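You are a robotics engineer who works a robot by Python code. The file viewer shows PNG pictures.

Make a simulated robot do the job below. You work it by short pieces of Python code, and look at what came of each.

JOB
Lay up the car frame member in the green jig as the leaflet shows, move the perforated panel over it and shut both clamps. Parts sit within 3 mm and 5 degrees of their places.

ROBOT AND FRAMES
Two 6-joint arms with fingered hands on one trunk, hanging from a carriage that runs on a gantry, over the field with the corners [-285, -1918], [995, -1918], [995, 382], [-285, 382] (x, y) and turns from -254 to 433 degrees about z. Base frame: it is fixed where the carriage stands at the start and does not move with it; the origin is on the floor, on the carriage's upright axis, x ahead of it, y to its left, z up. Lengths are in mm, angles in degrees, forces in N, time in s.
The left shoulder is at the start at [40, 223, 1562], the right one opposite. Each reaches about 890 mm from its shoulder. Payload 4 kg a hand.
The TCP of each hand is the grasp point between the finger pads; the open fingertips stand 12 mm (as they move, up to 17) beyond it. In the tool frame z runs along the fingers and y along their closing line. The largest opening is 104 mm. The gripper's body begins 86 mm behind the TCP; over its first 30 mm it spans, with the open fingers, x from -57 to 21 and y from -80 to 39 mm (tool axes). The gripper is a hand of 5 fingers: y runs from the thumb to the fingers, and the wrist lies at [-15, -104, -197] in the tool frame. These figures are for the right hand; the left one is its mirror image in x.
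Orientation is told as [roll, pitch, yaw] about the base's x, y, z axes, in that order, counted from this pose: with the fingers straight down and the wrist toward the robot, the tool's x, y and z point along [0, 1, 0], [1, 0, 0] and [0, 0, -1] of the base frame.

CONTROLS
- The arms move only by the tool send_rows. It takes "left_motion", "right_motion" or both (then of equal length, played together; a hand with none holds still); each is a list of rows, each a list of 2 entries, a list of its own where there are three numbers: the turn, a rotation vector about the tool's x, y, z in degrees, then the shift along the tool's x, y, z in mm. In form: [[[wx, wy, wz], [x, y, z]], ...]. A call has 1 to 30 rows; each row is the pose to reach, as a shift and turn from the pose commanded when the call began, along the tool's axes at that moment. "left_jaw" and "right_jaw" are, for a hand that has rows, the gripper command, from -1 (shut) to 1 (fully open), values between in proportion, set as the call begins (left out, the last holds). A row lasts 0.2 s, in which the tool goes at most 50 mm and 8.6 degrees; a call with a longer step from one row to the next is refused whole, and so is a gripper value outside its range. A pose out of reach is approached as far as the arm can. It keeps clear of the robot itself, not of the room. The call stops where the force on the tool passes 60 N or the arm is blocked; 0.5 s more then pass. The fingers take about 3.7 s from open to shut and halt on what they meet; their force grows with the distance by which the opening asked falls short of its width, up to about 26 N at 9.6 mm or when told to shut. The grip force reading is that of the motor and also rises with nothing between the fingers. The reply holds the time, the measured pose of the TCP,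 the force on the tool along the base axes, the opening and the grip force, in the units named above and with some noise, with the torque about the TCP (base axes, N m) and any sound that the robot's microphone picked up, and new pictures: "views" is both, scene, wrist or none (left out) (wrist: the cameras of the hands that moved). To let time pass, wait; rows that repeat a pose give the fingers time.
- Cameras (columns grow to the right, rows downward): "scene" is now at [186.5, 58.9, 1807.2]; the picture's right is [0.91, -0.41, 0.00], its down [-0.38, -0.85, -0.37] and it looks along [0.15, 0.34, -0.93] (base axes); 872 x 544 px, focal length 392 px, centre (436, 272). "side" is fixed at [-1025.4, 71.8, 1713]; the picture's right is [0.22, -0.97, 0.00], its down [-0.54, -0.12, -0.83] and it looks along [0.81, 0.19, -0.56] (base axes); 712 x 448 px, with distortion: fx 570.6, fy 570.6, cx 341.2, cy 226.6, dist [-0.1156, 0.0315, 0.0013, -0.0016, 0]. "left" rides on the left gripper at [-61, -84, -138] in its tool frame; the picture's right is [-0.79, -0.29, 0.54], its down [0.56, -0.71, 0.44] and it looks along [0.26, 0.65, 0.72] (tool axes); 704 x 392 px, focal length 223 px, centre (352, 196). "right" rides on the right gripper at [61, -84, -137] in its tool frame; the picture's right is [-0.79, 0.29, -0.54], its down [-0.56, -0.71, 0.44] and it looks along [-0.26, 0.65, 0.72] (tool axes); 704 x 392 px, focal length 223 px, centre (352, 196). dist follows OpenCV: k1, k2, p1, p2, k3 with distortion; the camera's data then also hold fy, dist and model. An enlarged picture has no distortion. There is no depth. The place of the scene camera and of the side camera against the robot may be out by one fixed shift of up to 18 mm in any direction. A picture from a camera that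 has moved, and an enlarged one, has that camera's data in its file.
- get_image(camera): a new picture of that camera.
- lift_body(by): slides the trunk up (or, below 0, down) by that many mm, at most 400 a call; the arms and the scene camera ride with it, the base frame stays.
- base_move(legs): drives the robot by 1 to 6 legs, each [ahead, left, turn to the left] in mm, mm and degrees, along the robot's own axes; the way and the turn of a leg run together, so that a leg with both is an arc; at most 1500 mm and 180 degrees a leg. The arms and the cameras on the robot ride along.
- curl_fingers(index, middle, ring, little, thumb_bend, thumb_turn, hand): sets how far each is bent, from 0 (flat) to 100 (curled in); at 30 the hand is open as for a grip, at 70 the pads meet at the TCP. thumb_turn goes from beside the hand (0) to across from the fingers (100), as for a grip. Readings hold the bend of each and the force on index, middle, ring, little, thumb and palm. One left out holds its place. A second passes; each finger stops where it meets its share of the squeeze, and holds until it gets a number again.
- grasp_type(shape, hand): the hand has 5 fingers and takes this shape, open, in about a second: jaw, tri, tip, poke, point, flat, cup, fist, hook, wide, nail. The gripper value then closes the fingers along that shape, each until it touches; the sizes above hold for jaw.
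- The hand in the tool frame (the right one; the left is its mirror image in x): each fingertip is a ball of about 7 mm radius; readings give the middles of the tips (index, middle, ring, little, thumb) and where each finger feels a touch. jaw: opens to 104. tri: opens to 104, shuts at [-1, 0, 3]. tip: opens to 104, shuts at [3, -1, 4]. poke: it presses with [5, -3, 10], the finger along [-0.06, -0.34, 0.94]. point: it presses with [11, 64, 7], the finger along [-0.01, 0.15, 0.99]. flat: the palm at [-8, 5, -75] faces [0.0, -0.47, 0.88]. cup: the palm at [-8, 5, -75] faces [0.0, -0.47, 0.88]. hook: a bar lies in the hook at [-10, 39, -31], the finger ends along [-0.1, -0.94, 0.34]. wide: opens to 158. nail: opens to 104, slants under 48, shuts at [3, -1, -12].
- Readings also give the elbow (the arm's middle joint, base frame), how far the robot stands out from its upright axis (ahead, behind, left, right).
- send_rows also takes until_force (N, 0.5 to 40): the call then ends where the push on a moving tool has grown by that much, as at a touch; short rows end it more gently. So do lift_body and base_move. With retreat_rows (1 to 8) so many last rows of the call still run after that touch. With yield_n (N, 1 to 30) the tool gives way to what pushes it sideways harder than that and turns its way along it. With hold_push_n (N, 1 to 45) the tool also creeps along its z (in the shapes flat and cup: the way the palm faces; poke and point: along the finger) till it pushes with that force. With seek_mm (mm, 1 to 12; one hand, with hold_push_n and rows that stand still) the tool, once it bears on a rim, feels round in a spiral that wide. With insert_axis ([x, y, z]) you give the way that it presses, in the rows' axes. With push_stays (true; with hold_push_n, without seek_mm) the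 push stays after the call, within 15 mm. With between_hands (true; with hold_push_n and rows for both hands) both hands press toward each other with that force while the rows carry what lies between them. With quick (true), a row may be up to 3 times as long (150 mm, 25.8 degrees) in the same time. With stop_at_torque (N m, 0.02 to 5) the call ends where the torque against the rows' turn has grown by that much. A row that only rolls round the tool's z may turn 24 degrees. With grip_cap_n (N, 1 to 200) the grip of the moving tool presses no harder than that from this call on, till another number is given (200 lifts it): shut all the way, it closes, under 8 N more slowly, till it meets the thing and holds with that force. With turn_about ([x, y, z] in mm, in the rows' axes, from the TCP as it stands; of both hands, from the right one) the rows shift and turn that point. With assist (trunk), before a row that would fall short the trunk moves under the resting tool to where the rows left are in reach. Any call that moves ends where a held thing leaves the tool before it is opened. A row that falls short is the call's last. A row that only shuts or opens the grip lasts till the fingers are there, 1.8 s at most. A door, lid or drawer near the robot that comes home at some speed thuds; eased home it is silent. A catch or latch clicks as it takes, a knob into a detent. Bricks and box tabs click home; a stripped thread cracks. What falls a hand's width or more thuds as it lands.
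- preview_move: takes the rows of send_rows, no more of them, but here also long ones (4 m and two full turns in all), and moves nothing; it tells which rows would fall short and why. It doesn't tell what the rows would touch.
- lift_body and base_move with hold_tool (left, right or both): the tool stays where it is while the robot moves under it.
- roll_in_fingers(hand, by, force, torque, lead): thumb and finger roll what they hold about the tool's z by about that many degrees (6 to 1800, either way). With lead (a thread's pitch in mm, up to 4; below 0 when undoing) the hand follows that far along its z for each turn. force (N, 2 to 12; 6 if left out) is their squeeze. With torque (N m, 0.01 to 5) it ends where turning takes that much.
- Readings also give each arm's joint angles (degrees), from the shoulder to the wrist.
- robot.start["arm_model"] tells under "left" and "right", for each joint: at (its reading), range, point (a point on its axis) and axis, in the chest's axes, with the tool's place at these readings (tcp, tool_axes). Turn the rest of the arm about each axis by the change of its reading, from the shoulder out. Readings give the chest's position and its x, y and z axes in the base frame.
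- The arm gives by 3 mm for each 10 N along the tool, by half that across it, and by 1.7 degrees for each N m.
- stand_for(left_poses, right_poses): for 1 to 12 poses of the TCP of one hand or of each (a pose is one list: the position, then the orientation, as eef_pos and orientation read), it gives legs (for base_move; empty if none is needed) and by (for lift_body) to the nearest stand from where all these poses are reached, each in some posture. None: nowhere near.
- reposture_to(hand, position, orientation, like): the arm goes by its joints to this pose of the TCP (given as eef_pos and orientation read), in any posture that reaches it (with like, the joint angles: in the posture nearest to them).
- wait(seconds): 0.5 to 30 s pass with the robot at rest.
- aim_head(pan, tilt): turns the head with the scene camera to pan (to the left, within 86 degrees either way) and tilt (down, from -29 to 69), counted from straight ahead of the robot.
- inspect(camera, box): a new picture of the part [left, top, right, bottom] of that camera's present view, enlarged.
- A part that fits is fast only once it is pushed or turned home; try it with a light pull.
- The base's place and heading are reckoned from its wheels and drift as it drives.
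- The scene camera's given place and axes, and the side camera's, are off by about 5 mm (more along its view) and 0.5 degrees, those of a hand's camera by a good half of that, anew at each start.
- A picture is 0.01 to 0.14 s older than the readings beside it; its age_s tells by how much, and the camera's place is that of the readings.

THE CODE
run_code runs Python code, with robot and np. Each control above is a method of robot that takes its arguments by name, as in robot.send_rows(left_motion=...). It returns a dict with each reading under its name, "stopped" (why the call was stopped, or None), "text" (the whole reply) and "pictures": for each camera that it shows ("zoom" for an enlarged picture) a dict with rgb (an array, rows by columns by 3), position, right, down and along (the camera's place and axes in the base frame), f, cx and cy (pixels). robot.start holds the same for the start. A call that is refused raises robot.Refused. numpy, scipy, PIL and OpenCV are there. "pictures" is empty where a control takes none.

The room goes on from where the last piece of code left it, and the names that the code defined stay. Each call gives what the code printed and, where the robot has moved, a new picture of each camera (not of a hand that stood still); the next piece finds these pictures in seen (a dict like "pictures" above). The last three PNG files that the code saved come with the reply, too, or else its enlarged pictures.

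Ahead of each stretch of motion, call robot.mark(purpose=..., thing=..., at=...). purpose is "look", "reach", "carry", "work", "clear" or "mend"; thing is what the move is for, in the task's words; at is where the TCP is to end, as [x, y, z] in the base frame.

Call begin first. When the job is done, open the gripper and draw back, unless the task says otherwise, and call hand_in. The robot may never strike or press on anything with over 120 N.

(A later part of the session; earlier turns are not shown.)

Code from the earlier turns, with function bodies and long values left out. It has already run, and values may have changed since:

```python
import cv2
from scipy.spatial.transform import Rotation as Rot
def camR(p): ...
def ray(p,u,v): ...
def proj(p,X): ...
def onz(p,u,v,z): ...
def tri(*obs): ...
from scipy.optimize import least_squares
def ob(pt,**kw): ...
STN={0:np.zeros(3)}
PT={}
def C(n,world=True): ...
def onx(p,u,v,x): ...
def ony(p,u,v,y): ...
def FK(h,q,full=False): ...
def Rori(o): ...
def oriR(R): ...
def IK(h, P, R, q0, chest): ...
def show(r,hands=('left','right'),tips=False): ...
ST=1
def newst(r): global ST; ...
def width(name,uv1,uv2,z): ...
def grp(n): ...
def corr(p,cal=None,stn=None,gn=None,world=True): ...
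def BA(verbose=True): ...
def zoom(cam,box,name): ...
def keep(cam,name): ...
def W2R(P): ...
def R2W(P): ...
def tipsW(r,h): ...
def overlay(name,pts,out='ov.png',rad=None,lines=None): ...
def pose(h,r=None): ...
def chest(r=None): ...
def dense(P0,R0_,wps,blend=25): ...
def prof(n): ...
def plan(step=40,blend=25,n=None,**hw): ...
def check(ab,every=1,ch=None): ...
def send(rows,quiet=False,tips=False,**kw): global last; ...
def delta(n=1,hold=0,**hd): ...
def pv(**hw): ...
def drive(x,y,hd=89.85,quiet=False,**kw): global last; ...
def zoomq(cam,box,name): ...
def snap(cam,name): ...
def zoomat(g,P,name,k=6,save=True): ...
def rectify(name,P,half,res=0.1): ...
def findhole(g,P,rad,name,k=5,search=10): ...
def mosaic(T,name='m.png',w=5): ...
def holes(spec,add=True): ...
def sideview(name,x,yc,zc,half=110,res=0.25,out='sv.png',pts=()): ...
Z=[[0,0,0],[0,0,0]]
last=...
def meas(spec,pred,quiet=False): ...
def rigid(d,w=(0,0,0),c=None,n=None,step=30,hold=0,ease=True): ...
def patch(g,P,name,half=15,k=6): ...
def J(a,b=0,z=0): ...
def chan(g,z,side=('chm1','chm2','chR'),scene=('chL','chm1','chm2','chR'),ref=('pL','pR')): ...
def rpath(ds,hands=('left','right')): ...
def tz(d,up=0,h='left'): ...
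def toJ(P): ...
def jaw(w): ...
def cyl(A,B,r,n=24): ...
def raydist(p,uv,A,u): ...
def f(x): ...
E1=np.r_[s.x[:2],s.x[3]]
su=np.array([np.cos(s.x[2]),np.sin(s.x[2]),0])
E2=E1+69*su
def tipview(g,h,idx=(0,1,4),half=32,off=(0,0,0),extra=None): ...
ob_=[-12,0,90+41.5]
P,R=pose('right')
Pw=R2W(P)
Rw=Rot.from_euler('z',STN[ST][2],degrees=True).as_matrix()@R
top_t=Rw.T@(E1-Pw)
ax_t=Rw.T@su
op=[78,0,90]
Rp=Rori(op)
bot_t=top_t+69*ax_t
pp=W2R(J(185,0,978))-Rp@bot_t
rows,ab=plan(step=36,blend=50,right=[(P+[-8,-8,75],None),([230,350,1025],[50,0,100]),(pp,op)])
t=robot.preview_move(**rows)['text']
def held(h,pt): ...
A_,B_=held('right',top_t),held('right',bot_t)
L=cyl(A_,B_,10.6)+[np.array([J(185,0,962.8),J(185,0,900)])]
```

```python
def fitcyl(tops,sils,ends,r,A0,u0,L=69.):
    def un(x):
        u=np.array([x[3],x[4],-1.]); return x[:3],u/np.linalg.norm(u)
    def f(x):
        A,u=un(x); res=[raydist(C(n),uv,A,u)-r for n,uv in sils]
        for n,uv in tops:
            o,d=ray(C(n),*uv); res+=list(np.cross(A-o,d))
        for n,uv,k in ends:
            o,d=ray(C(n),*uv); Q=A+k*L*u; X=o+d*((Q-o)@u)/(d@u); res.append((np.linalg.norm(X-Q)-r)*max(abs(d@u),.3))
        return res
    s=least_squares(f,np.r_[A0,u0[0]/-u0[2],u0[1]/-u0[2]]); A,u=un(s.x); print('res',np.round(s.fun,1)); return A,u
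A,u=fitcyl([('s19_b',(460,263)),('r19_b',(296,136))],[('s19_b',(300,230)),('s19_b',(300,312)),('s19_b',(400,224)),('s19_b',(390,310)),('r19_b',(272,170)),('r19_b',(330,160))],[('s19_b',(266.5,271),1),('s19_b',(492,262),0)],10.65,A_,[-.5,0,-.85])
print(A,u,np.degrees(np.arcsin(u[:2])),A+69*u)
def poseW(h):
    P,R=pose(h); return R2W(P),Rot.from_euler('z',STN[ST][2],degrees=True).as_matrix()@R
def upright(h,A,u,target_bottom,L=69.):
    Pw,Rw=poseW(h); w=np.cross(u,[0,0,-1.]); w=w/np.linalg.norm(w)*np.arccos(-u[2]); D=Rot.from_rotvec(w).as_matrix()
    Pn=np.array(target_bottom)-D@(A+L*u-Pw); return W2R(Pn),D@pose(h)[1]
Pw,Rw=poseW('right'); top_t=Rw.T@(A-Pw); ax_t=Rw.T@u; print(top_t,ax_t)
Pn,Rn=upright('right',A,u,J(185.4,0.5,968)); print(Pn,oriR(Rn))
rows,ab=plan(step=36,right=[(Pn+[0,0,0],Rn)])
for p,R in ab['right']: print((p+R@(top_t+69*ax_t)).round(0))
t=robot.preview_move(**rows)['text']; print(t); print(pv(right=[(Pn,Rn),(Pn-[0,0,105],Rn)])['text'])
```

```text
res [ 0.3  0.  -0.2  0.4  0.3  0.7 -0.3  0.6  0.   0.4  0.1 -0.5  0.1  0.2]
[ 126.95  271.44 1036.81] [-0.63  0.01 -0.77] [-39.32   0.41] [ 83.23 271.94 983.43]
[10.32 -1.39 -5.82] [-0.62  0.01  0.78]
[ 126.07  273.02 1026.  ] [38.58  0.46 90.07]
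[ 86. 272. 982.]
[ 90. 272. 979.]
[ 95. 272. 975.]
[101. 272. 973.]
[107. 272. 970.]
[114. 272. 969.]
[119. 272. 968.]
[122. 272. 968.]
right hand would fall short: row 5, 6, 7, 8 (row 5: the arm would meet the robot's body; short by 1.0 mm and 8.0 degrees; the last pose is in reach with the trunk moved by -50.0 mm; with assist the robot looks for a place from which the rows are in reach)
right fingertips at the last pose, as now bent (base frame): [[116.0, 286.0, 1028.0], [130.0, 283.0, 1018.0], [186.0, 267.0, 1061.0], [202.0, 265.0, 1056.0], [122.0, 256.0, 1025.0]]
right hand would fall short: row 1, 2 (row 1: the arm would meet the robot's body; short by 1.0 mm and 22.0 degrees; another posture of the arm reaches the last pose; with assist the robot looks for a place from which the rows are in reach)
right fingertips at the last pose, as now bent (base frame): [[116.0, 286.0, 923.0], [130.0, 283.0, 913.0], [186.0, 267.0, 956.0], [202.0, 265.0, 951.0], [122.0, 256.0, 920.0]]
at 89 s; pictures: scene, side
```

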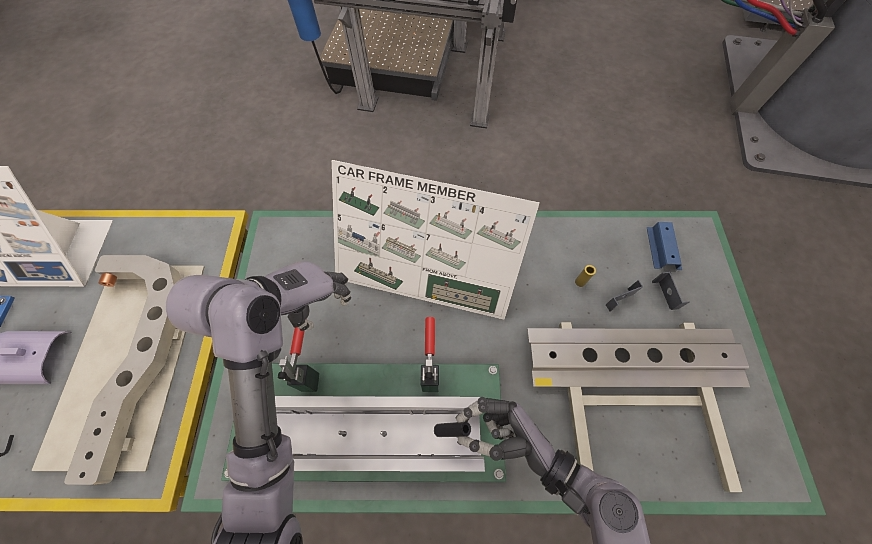

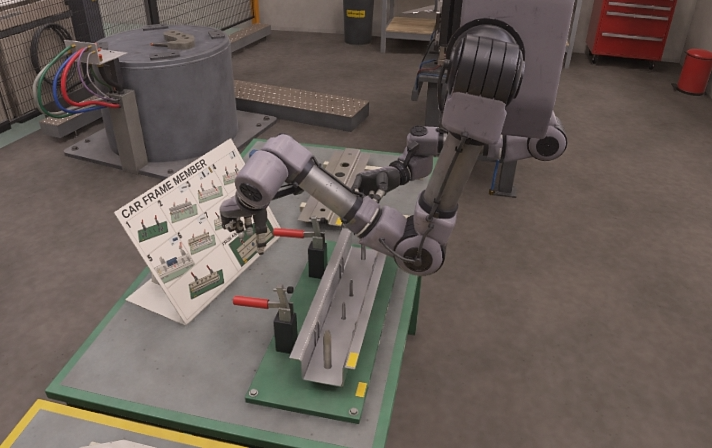

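```python
bot_t=top_t+69*ax_t
for dy in (20,30,40,50):
    R2=Rot.from_euler('z',dy,degrees=True).as_matrix()@Rn; P2=W2R(J(185.4,0.5,971))-R2@bot_t
    rows,ab=plan(step=40,right=[(P2,R2)])
    t=robot.preview_move(**rows)['text'].split('\n')[0]; t2=pv(right=[(P2,R2),(P2-[0,0,50],R2),(P2-[0,0,108],R2)])['text'].split('\n')[0]
    q,e=IK('right',P2,R2,last['right_joint angles'],chest()); print(dy,t[:60],t2[:60],q.round(0))
    if t.startswith('every') and t2.startswith('every') and q[1]>-3: break
else: raise SystemExit
robot.mark(purpose='carry',thing='black sleeve',at=(P2-[0,0,107]).tolist())
send(rows,tips=True)
snap('scene','s20');snap('right','r20');snap('left','l20');snap('side','d20')
A_,B_=held('right',top_t),held('right',bot_t)
L=cyl(A_,B_,10.6)+[np.array([J(185,0,962.8),J(185,0,900)])]
for i,(g,k) in enumerate((('s20',6),('r20',3),('d20',6))):
    zoomat(g,(A_+B_)/2-[0,0,10],'b',k,save=False); overlay(g+'_b',[],f'ov{i}.png',7,L)
```

```text
20 right hand would fall short: row 6, 7, 8 (row 6: the arm wou right hand would fall short: row 1, 2, 3 (row 1: the arm wou [-26. -22.   0. 137.  28. -92. -15.]
30 right hand would fall short: row 8, 9 (row 8: the arm would  right hand would fall short: row 1, 2, 3 (row 1: the arm wou [-21. -18.   0. 135.  34. -99. -16.]
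40 right hand would fall short: row 9, 10 (row 9: the arm would right hand would fall short: row 1, 2 (row 1: the arm would  [ -16.  -15.    0.  131.   38. -106.  -18.]
50 right hand would fall short: row 11 (row 11: the arm would m right hand would fall short: row 1, 2, 3 (row 1: the arm wou [ -11.  -15.    0.  128.   40. -113.  -22.]
Traceback (most recent call last):
  File "code53", line 9, in <module>
    else: raise SystemExit
          ^^^^^^^^^^^^^^^^
SystemExit
at 89 s; pictures: scene, side
```

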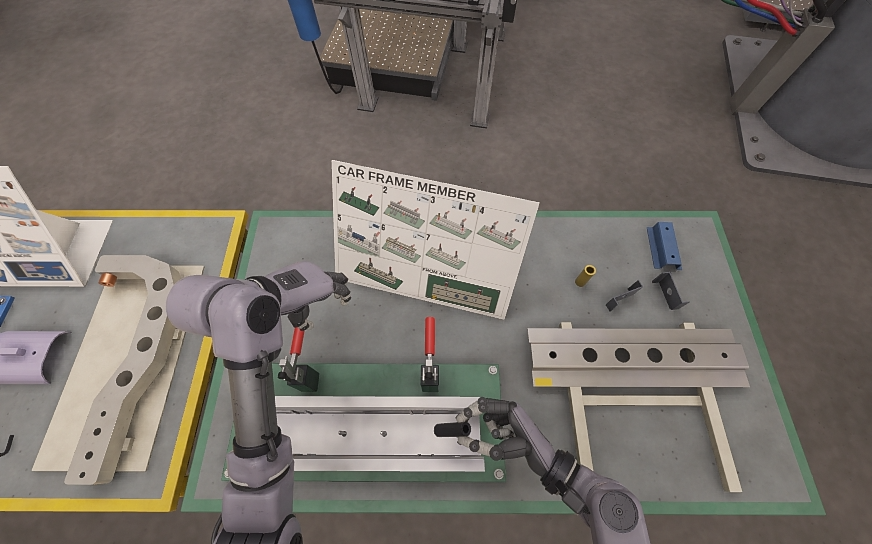

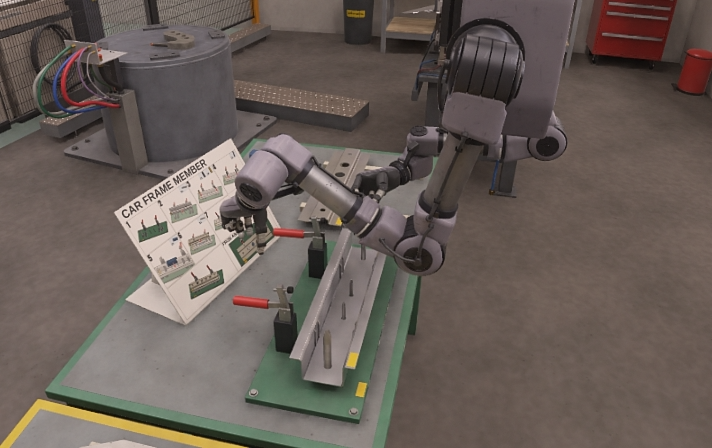

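```python
robot.mark(purpose='carry',thing='black sleeve',at=(Pn-[0,0,104]).tolist())
c=chest(); drive(c[0]-80,c[1],hd=c[3],quiet=True); show(last,['right'],True)
R2=Rn; P2=W2R(J(185.4,0.5,972))-R2@bot_t
rows,ab=plan(step=40,right=[(P2,R2)])
t=robot.preview_move(**rows)['text'].split('\n')[0]; print(t)
if t.startswith('every') and last['right_finger forces'][4]>2: send(rows,tips=True)
snap('scene','s20');snap('right','r20');snap('left','l20');snap('side','d20')
A_,B_=held('right',top_t),held('right',bot_t)
L=cyl(A_,B_,10.6)+[np.array([J(185,0,962.8),J(185,0,900)])]
for i,(g,k) in enumerate((('s20',6),('r20',3),('l20',4))):
    zoomat(g,(A_+B_)/2-[0,0,10],'b',k,save=False); overlay(g+'_b',[],f'ov{i}.png',7,L)
```

```text
t 90.2 stopped None base [-3.5, 3.7, 89.9] chest [-4.6, 4.1, 1449.8]
  right pos [46.1, 273.2, 1025.0] ori [77.9, -0.2, 90.4] F [0.9, 0.6, -2.0] M [-0.01, 0.0, 0.03] w 13.2 g 7.2
    ff [5.9, 1.8, 0.0, 0.0, 7.4, 0.0] bend [64.0, 68.0, 100.0, 100.0, 63.0, 100.0] q [-36.3, 3.7, 0.0, 124.2, 82.4, -51.0, -2.4]
    tips [[7.0, 13.5, 3.2], [-10.5, 11.3, 2.9], [-27.6, -5.3, -64.8], [-42.7, -7.2, -70.5], [-0.7, -15.8, 3.6]]
  * right_touch [[6.0, 9.2, 4.3], [-6.1, 7.7, 10.9], None, None, [1.6, -11.6, 4.6]]
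every row is in reach
t 92.3 stopped None base [-3.8, 3.7, 89.9] chest [-4.8, 4.0, 1449.8]
  right pos [126.2, 274.1, 1030.1] ori [38.7, 0.4, 90.0] F [-0.2, 0.2, -1.2] M [0.01, -0.02, 0.01] w 13.9 g 7.2
    ff [5.9, 0.7, 0.0, 0.0, 6.6, 0.0] bend [64.0, 69.0, 100.0, 100.0, 63.0, 100.0] q [-37.6, -4.4, 0.0, 142.7, 31.9, -67.7, 7.4]
    tips [[7.0, 13.5, 3.2], [-10.0, 9.9, 2.7], [-27.1, -4.2, -64.2], [-42.7, -7.2, -70.5], [0.9, -16.7, 2.5]]
  * right_touch [[6.2, 9.9, 3.3], [-6.2, 8.0, 10.4], None, None, [1.3, -11.5, 3.2]]
  * right joints allow a turn about the tool's z of [0.0, -130.0]
at 92 s; pictures: scene, right, left, side, ov0.png, ov1.png, ov2.png
```

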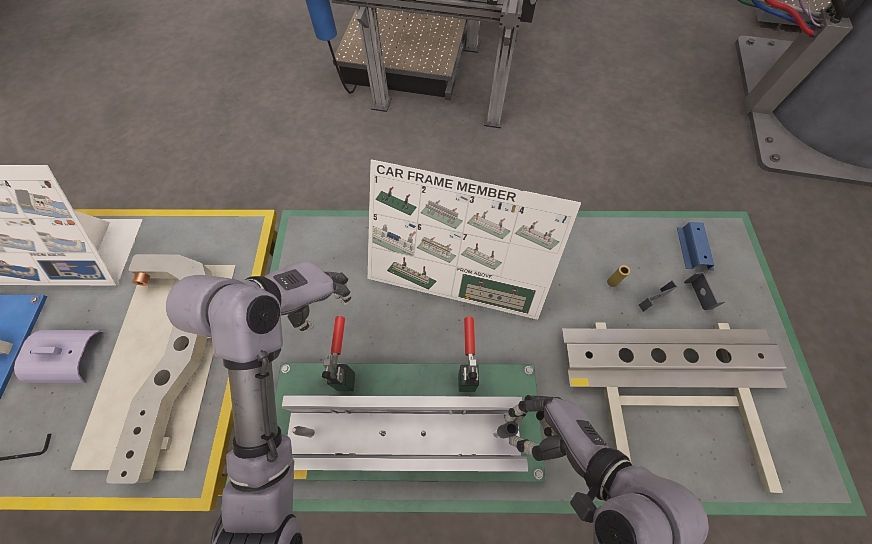

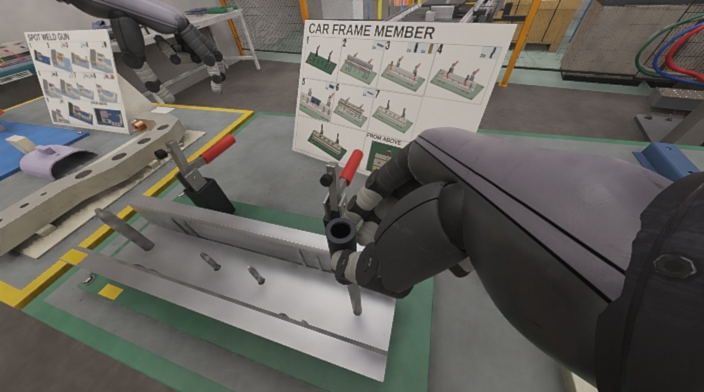

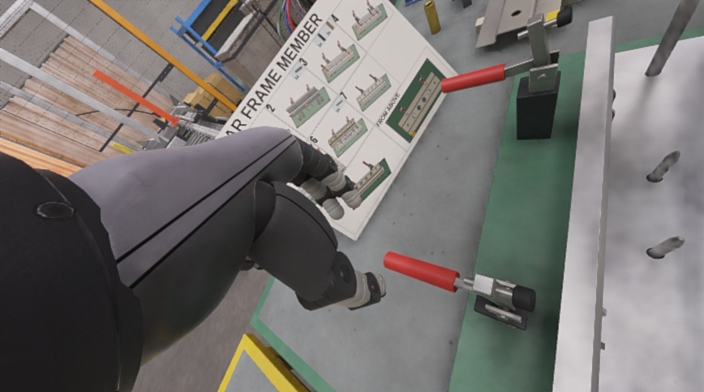

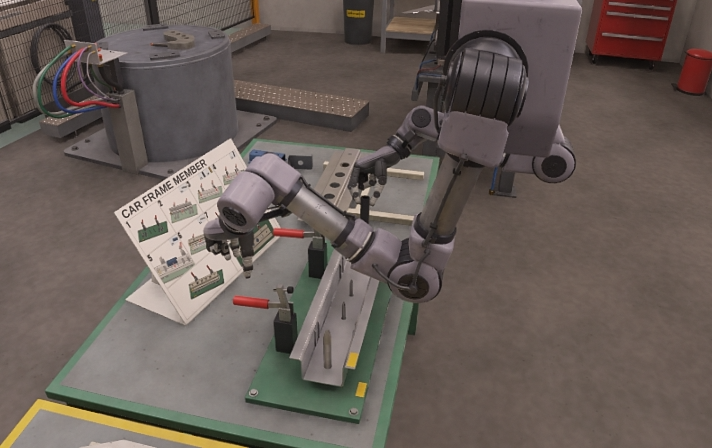

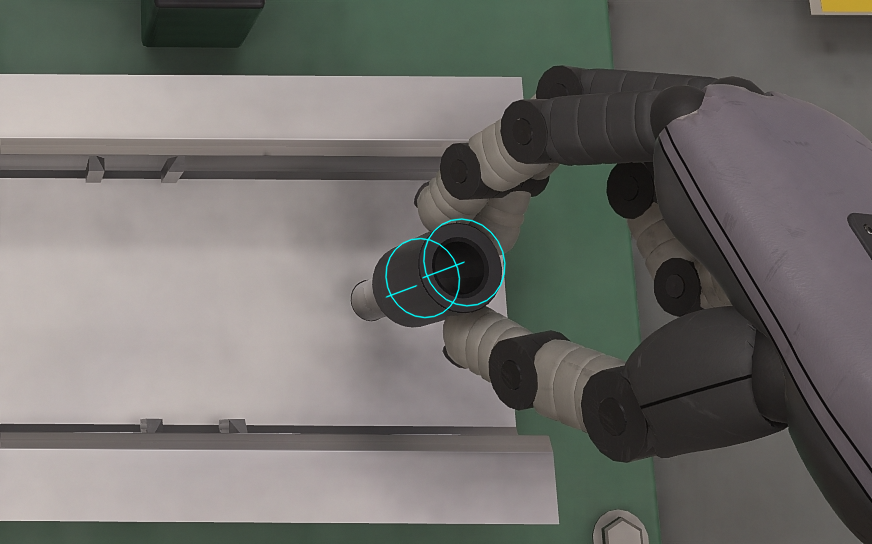

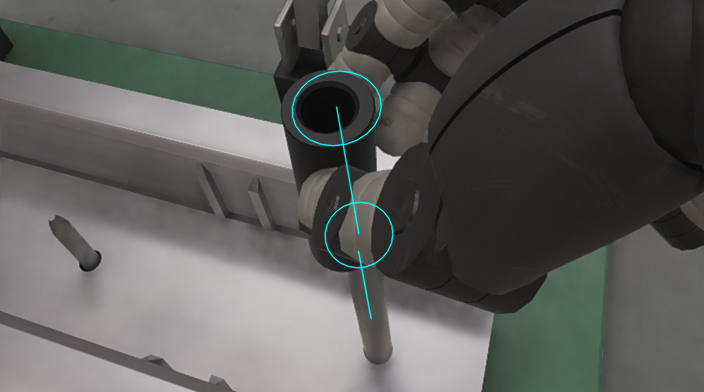

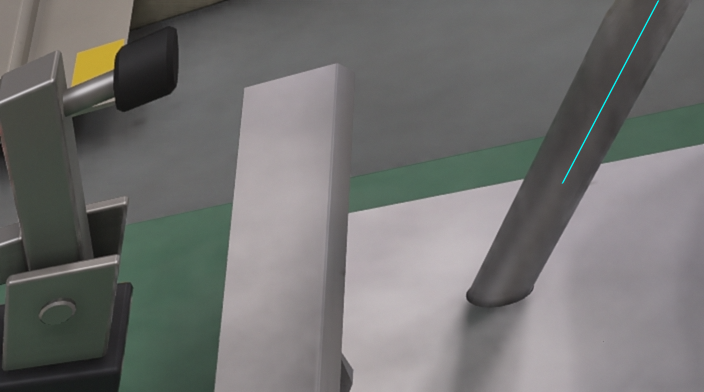

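```python
A,u=fitcyl([('s20_b',(460,268)),('r20_b',(328,109.5))],[('r20_b',(293,170)),('r20_b',(377,160))],[('s20_b',(372.5,287),1),('s20_b',(412,327),1),('s20_b',(384,259),1),('s20_b',(384,315),1),('s20_b',(460,312),0),('s20_b',(504,268),0)],10.65,A_,[0,0,-1])
print(A,u,np.degrees(np.arcsin(u[:2])),toJ(A+69*u), 'pin base',toJ(onz(C('s20_b'),371,300,863)),toJ(onz(C('r20_b'),378,353,863)))
zoomat('d20',(A_+B_)/2-[0,0,10],'b',6,save=False); overlay('d20_b',[],'ov0.png',7,cyl(A,A+69*u,10.65)+[np.array([J(185,0,962.8),J(185,0,900)])])
```

```text
res [ 0.3  0.3  0.2  0.3  0.1 -0.2  0.2  0.2  0.1 -0.3 -0.3  0.1 -0.1  0.6]
[ 120.23  271.   1042.26] [-0.05 -0.02 -1.  ] [-2.62 -0.9 ] [181.42  -1.33 973.34] pin base [185.46   0.78 863.  ] [186.21  -1.61 863.  ]
at 92 s; pictures: ov0.png
```

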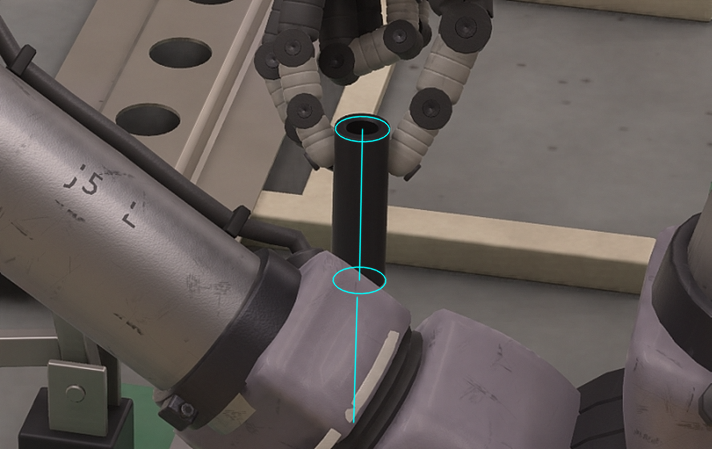

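```python
Pw,Rw=poseW('right'); top_t=Rw.T@(A-Pw); ax_t=Rw.T@u; bot_t=top_t+69*ax_t
Pn,Rn=upright('right',A,u,J(185.3,0.3,967)); print(Pn,oriR(Rn))
def absrows(**hw):
    out={}
    for h,wps in hw.items():
        P0,R_=pose(h); out[h+'_motion']=[[np.degrees(Rot.from_matrix(R_.T@(Rori(o) if np.ndim(o)==1 else o)).as_rotvec()).tolist(),(R_.T@(np.array(p,float)-P0)).tolist()] for p,o in wps]
    return out
rows=absrows(right=[(Pn+[0,0,3],Rn),(Pn,Rn)]+[(Pn-[0,0,z],Rn) for z in np.linspace(4,106,21)])
t=robot.preview_move(**rows)['text'].split('\n')[0]; print(t)
if t.startswith('every'): send(rows,until_force=3.5,tips=True)
snap('scene','s21');snap('right','r21');snap('left','l21')
A_,B_=held('right',top_t),held('right',bot_t); print(toJ(A_),toJ(B_))
L=cyl(J(185,0,932),J(185,0,863),10.6)
for i,(g,k) in enumerate((('s21',6),('r21',3),('l21',3))):
    zoomat(g,(A_+B_)/2+[0,0,10],'b',k,save=False); overlay(g+'_b',[],f'ov{i}.png',7,L)
```

```text
[ 127.47  274.84 1024.15] [36.08 -0.5  90.  ]
every row is in reach
t 97.4 stopped None base [-3.8, 3.7, 89.9] chest [-5.0, 4.1, 1449.8]
  right pos [127.5, 273.7, 919.1] ori [36.2, -0.3, 90.0] F [-0.6, -0.5, 1.2] M [0.01, 0.03, 0.0] w 13.3 g 5.4
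    ff [5.1, 0.7, 0.1, 0.1, 6.2, 0.0] bend [63.0, 69.0, 100.0, 100.0, 64.0, 100.0] q [-36.1, -3.0, 0.0, 123.1, 36.3, -51.4, -4.3]
    tips [[6.6, 15.4, 4.9], [-10.0, 9.9, 2.7], [-26.1, -6.0, -62.2], [-41.5, -8.0, -67.8], [0.1, -15.7, 3.4]]
  * right_touch [[5.6, 10.3, 3.7], [-6.0, 7.7, 10.2], None, None, [0.9, -10.8, 3.3]]
  * right joints allow a turn about the tool's z of [10.0, -130.0]
[185.36  -0.79 930.98] [185.21  -1.04 861.98]
at 97 s; pictures: scene, right, side, ov0.png, ov1.png, ov2.png
```

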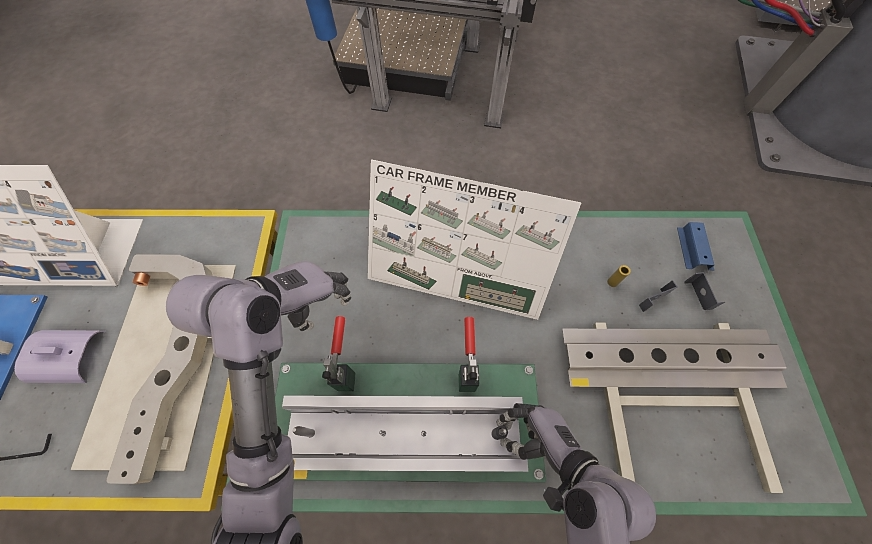

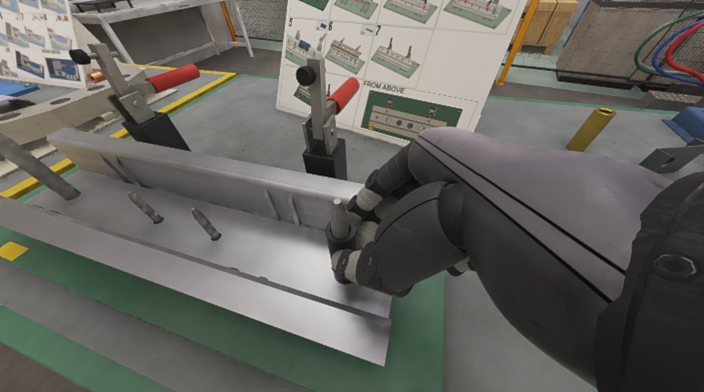

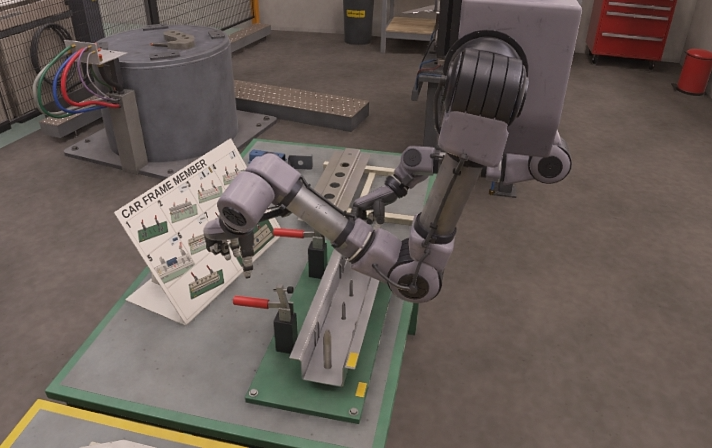

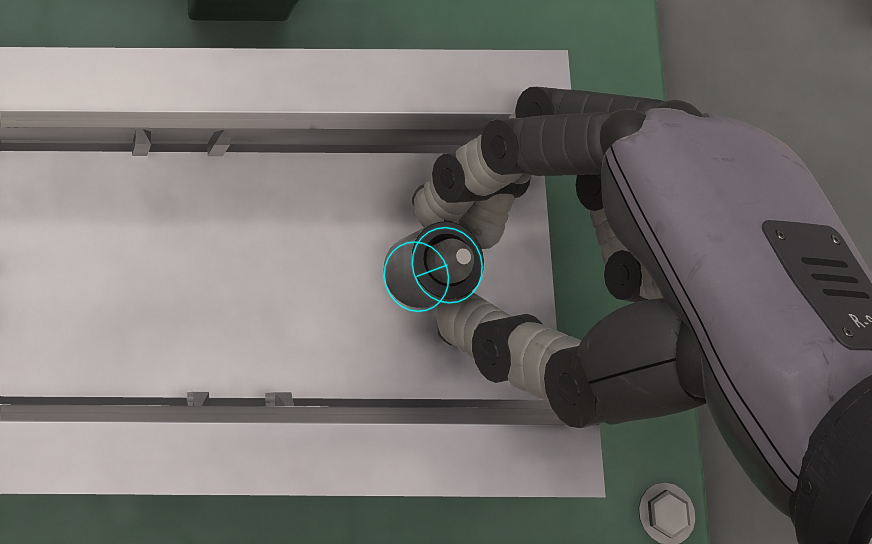

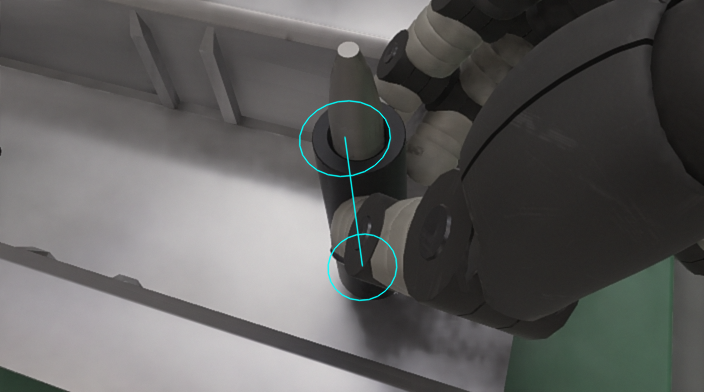

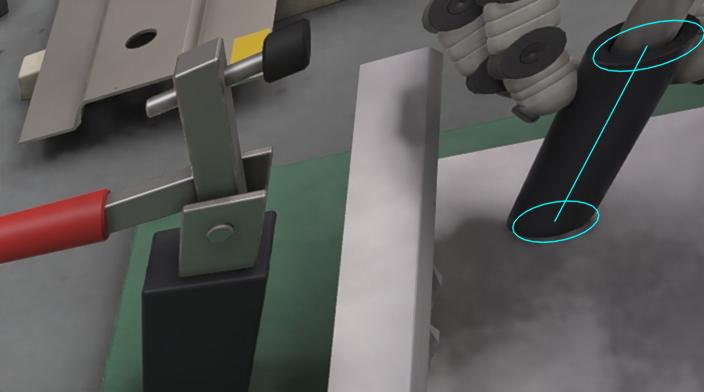

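```python
for cz in (1450,1520,1580):
  for ah in (300,380,450):
    for lat in (115,170):
        o=[];q=[0,0,0,90,40,-70,-70]
        for z in (866,906,975,1025):
            q,e=IK('right',[lat,ah,z],Rori([0,0,186 if z<900 else 180]),q,np.array([0,0,cz,90.])); o.append(str(q[[0,1,3,4,5,6]].round(0).astype(int).tolist())+('' if e<1 else '!%d'%e))
        print(cz,ah,lat,*o)
for n in ['A_t1','A_c1','A_c2','A_t2','B_t1','B_c1','B_c2','B_t2','gold','blueB','blueF']: print(n,PT[n])
```

```text
1450 300 115 [-9, -11, 103, 27, -98, -95] [-11, -12, 112, 26, -101, -87] [-10, -16, 124, 24, -113, -83] [-11, -12, 133, 33, -115, -75]!18
1450 300 170 [-10, 0, 104, 37, -97, -92] [-12, 0, 114, 38, -99, -83] [-11, 1, 126, 41, -109, -74] [-9, 3, 133, 46, -115, -66]!1
1450 380 115 [4, -8, 89, 29, -96, -93] [2, -9, 99, 28, -100, -85] [3, -12, 111, 27, -111, -79] [3, -11, 119, 31, -115, -73]!11
1450 380 170 [4, 0, 90, 37, -97, -92] [1, 0, 100, 38, -99, -83] [2, 1, 112, 40, -109, -74] [4, 2, 120, 45, -115, -67]!2
1450 450 115 [16, -7, 73, 30, -92, -93] [14, -8, 85, 30, -96, -84] [14, -9, 97, 30, -107, -78] [16, -10, 104, 31, -115, -73]
1450 450 170 [16, 0, 74, 37, -94, -94] [13, 0, 86, 38, -97, -85] [14, 0, 98, 40, -107, -77] [16, 1, 105, 42, -114, -70]
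1520 300 115 [-7, -8, 88, 29, -86, -100] [-10, -9, 99, 28, -89, -92] [-11, -12, 112, 26, -101, -87] [-11, -14, 121, 24, -110, -84]
1520 300 170 [-7, 0, 88, 37, -87, -100] [-10, 0, 100, 37, -89, -90] [-12, 0, 114, 38, -99, -83] [-11, 1, 122, 40, -106, -77]
1520 380 115 [7, -7, 73, 30, -84, -99] [3, -8, 85, 29, -88, -91] [2, -9, 99, 28, -99, -85] [2, -11, 108, 28, -108, -81]
1520 380 170 [7, 0, 73, 37, -86, -101] [3, 0, 86, 37, -89, -91] [1, 0, 100, 38, -99, -83] [2, 1, 109, 40, -106, -77]
1520 450 115 [22, -6, 52, 32, -79, -101] [16, -6, 69, 31, -84, -91] [14, -8, 85, 30, -96, -84] [14, -9, 94, 30, -104, -80]
1520 450 170 [22, 0, 52, 37, -81, -104] [16, 0, 69, 37, -86, -93] [13, 0, 85, 38, -97, -85] [14, 0, 95, 39, -104, -79]
1580 300 115 [-2, -7, 71, 31, -76, -106] [-7, -8, 84, 30, -79, -97] [-10, -10, 100, 27, -91, -92] [-11, -12, 110, 26, -99, -88]
1580 300 170 [-2, 0, 71, 38, -77, -107] [-7, 0, 85, 38, -80, -97] [-11, 0, 102, 37, -91, -90] [-12, 0, 112, 38, -98, -84]
1580 380 115 [14, -6, 52, 33, -72, -107] [7, -6, 69, 32, -78, -97] [3, -8, 87, 29, -90, -90] [2, -9, 97, 28, -98, -86]
1580 380 170 [14, 0, 52, 38, -74, -110] [7, 0, 70, 38, -79, -98] [3, 0, 88, 37, -90, -90] [1, 0, 98, 38, -98, -84]
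1580 450 115 [35, -5, 17, 38, -59, -115]!8 [22, -5, 48, 34, -72, -99] [15, -7, 71, 31, -86, -90] [14, -7, 83, 30, -95, -85]
1580 450 170 [35, 0, 18, 41, -62, -119]!9 [22, 0, 48, 39, -74, -102] [15, 0, 72, 37, -88, -92] [14, 0, 83, 37, -96, -86]
A_t1 [488.15 542.04 873.1 ]
A_c1 [480.86 560.33 871.2 ]
A_c2 [554.32 587.37 871.77]
A_t2 [546.63 604.01 871.54]
B_t1 [651.65 549.83 871.83]
B_c1 [633.01 546.19 872.75]
B_c2 [624.07 623.82 872.72]
B_t2 [605.33 620.09 874.04]
gold [431.11 620.03 891.28]
blueB [660.97 755.15 852.06]
blueF [655.81 675.25 852.08]
at 97 s; pictures: none, as the robot has not moved
```

```python
robot.mark(purpose='clear',thing='black sleeve',at=[200,434,945])
P,R=pose('right'); c=chest()
AC=(PT['A_c1']+PT['A_c2'])/2; d=PT['A_c2']-PT['A_c1']; print(np.degrees(np.arctan2(d[1],d[0])))
rows,ab=plan(step=38,blend=30,right=[(P+[18,0,62],None),([c[0]+205,c[1]+430,950],[0,0,111])]); rows={k:[Z]+v for k,v in rows.items()}
t=robot.preview_move(**rows)['text'].split('\n')[0]; print(t)
assert t.startswith('every')
send(rows,right_jaw=jaw(38))
robot.mark(purpose='reach',thing='bulkhead',at=W2R(AC-[0,0,7]).tolist())
c=chest(); d=W2R(AC)-pose('right')[0]; drive(c[0]+d[0],c[1]+d[1],hd=90)
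snap('scene','s22');snap('right','r22');snap('side','d22');snap('left','l22')
M=meas({'s22':['pL','pR'],'r22':['p1']},PT)
def big(g,P,name,half=60,k=3,n=440,lines=None):
    zoomat(g,P,name,k,save=False); res=2*half/n; im,xs,ys=rectify(g+'_'+name,P,half+1e-6,res); im=np.ascontiguousarray(np.clip(im*1.5,0,255).astype(np.uint8))
    p=C(g+'_'+name)
    for L in (lines or []):
        Q=np.array([onz(p,*uv,P[2]) for uv in proj(p,L)]); uv=np.stack([(Q[:,0]-xs[0])/res,(ys[0]-Q[:,1])/res],1)
        cv2.polylines(im,[np.round(uv*16).astype(np.int32)],False,(0,255,255),1,cv2.LINE_AA,4)
    cv2.putText(im,g+' '+name,(4,14),0,.5,(255,255,0),1); return im
zoomat('r22',AC-[0,0,20],'A',2.5); zoomat('l22',AC-[0,0,20],'A',5)
```

```text
20.209736091849795
every row is in reach
t 101.3 stopped None base [-3.8, 3.7, 89.9] chest [-5.0, 4.2, 1449.8]
  right pos [199.7, 435.4, 950.3] ori [0.2, 0.1, 111.1] F [-1.1, 0.1, 0.1] M [0.02, -0.02, 0.0] w 38.9 g 0.0
    ff [0.1, 0.0, 0.1, 0.0, 0.0, 0.1] bend [55.0, 55.0, 95.0, 96.0, 55.0, 100.0] q [-6.2, -6.3, 0.0, 112.2, 8.1, -71.9, -23.8]
  * right joints allow a turn about the tool's z of [10.0, -90.0]
t 103.8 stopped None base [308.0, 139.1, 90.4] chest [310.6, 141.6, 1449.3]
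  left pos [113.1, 597.4, 1049.7] ori [0.0, 0.2, 45.7] F [0.3, 0.2, -0.1] M [-0.01, 0.03, 0.03] w 55.4 g 0.0
    ff [0.0, 0.0, 0.1, 0.1, 0.0, 0.0] bend [49.0, 49.0, 95.0, 96.0, 49.0, 100.0] q [7.1, -1.1, 0.0, 118.9, 24.2, -97.4, -35.6]
  right pos [511.0, 575.4, 948.8] ori [0.1, -0.1, 111.7] F [0.3, -0.2, -0.3] M [0.01, 0.01, -0.03] w 38.9 g 0.1
    ff [0.0, 0.0, 0.0, 0.0, 0.0, 0.0] bend [55.0, 55.0, 95.0, 96.0, 55.0, 100.0] q [-6.2, -6.3, 0.0, 112.1, 8.1, -71.7, -23.8]
s22 pL [331.  431.8 859.7] d [0.41 0.63] dia 16.7 score 0.98
s22 pR [701.  431.7 859.6] d [0.24 0.42] dia 12.7 score 0.97
r22 p1 [412.8 432.3 859.5] d [2.2  0.95] dia 32.7 score 0.55
at 104 s; pictures: scene, right, left, side, m.png, r22_A.png, l22_A.png
```

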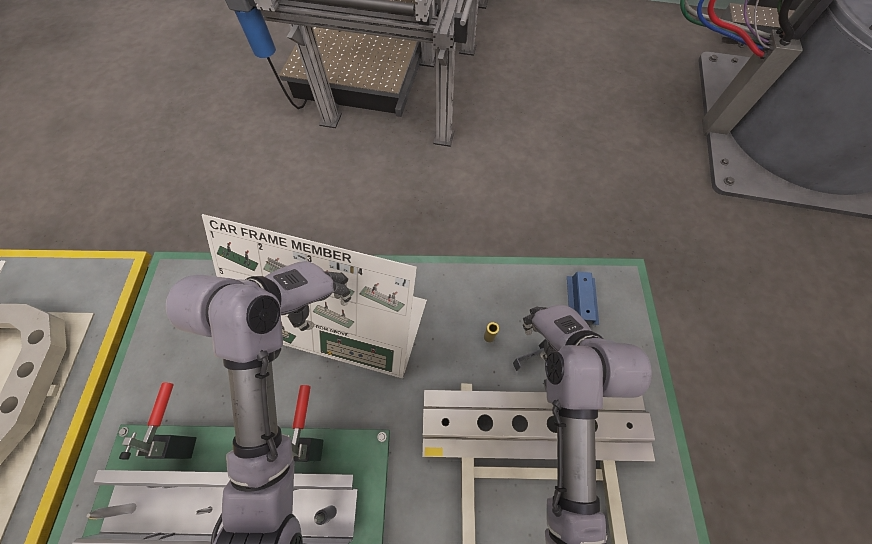

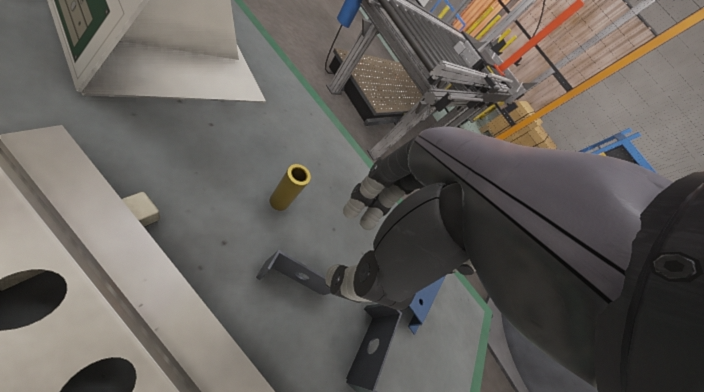

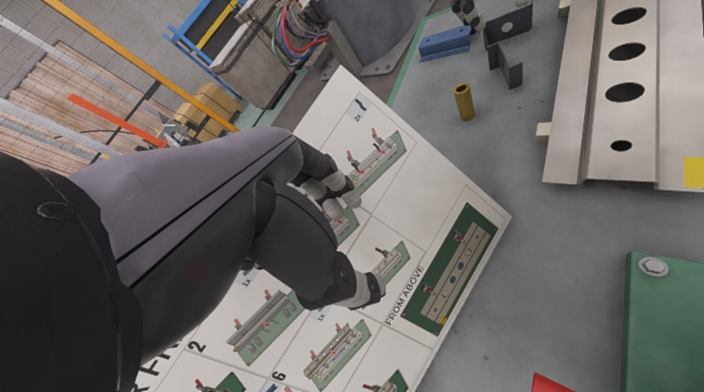

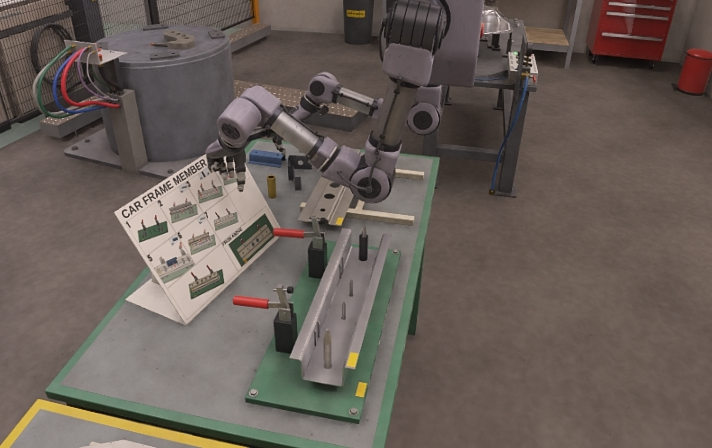

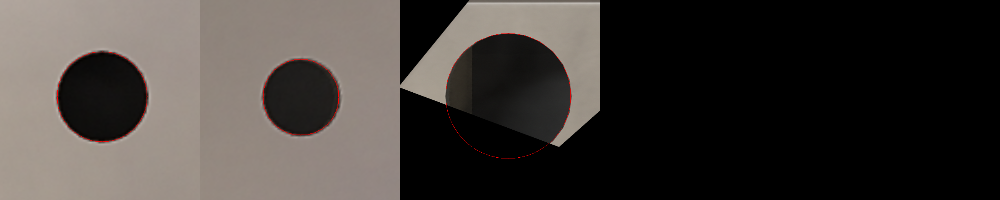

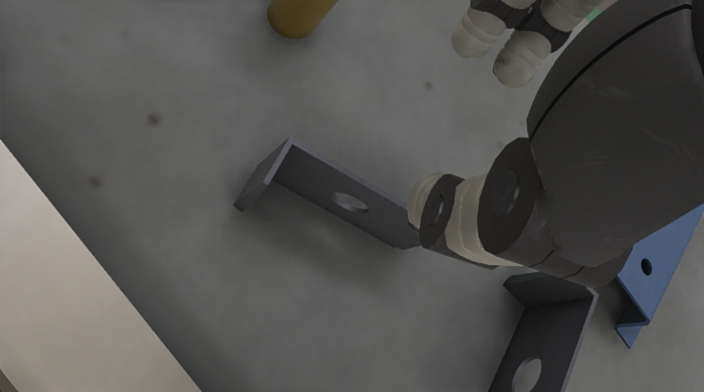

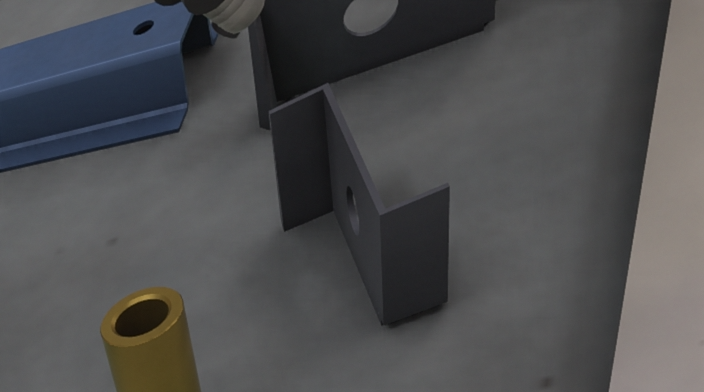

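```python
BL,BT,BH=39.2,18.6,50.
BTOP=np.array([[-BL,1,0],[BL-2,1,0],[BL-2,BT,0],[BL,BT,0],[BL,-1,0],[-BL+2,-1,0],[-BL+2,-BT,0],[-BL,-BT,0],[-BL,1,0]])
def bulk(P,R):
    Ls=[BTOP,BTOP-[0,0,BH-2]]+[np.array([BTOP[i],BTOP[i]-[0,0,BH-2]]) for i in(0,3,4,7)]
    return [L@R.T+P for L in Ls]
def Rz_(a): return Rot.from_euler('z',a,degrees=True).as_matrix()
AP=np.r_[AC[:2],872.3]; AR=Rz_(21.7)
print(onz(C('r22_A'),290,137,872.3)-(AP+AR@BTOP[0]),onz(C('r22_A'),264,181,872.3)-(AP+AR@BTOP[7]),(onz(C('r22_A'),406,206,872.3)-AP)@AR)
overlay('r22_A',[],'ov0.png',lines=bulk(AP,AR));overlay('l22_A',[],'ov1.png',lines=bulk(AP,AR));overlay('s2_bulk',[],'ov2.png',lines=bulk(AP,AR))
```

```text
[1.65 0.35 0.  ] [1.08 1.62 0.  ] [16.2  -0.26  0.  ]
at 104 s; pictures: ov0.png, ov1.png, ov2.png
```

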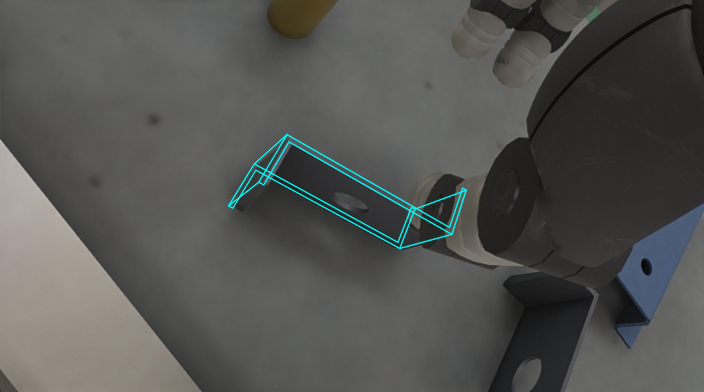

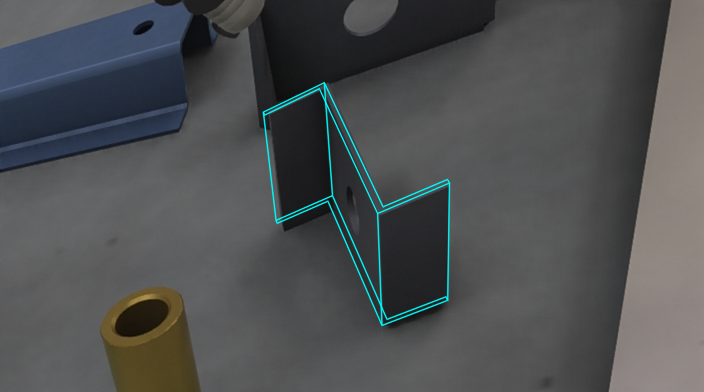

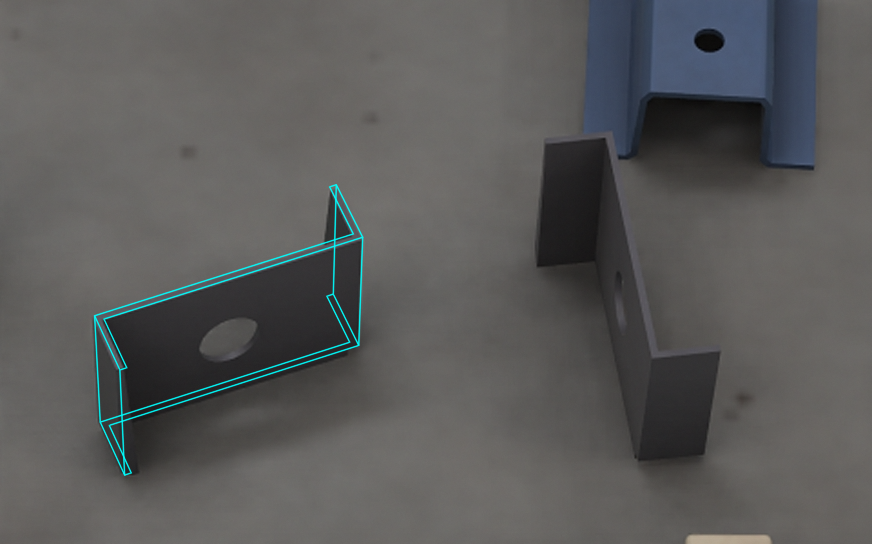

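```python
BT=18.0; BTOP=np.array([[-BL,1,0],[BL-2,1,0],[BL-2,BT,0],[BL,BT,0],[BL,-1,0],[-BL+2,-1,0],[-BL+2,-BT,0],[-BL,-BT,0],[-BL,1,0]])
AP=np.r_[AC[:2],871.8]; AR=Rz_(21.3)
o=[0,0,111.3]; g=W2R(AP+[1.7,.4,-6.3])+Rori(o)@np.array([1,1,0])
robot.mark(purpose='reach',thing='bulkhead',at=g.tolist())
rows,ab=plan(step=25,right=[(g+[0,0,40],o),(g,o)]); send(rows,right_jaw=jaw(18),tips=True)
snap('right','r23');zoomat('r23',AP-[0,0,15],'A',2.5,save=False);overlay('r23_A',tipsW(last,'right')[[0,1,4]],'ov0.png',5,lines=bulk(AP,AR))
snap('left','l23');zoomat('l23',AP-[0,0,15],'A',5,save=False);overlay('l23_A',tipsW(last,'right')[[0,1,4]],'ov1.png',5,lines=bulk(AP,AR))
print([(t-AP)@AR for t in tipsW(last,'right')[[0,1,4]]])
```

```text
t 105.3 stopped None base [308.4, 139.3, 90.4] chest [310.9, 141.8, 1449.3]
  right pos [514.8, 573.0, 867.0] ori [0.0, 0.1, 111.2] F [0.5, 0.5, 0.1] M [0.03, 0.01, -0.01] w 17.0 g 0.0
    ff [0.0, 0.1, 0.0, 0.0, 0.0, 0.0] bend [66.0, 66.0, 96.0, 97.0, 63.0, 100.0] q [-6.8, -4.0, 0.0, 97.6, 10.9, -56.8, -25.4]
    tips [[7.3, 13.8, 3.2], [-10.0, 13.3, 3.8], [-26.1, -7.1, -56.2], [-41.5, -9.3, -63.3], [0.5, -13.3, 1.8]]
  * right joints allow a turn about the tool's z of [20.0, -150.0]
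[array([-10.67,  14.22,  -8.02]), array([ 6.63, 13.68, -8.62]), array([ -3.93, -12.89,  -6.58])]
at 105 s; pictures: scene, right, side, ov0.png, ov1.png
```

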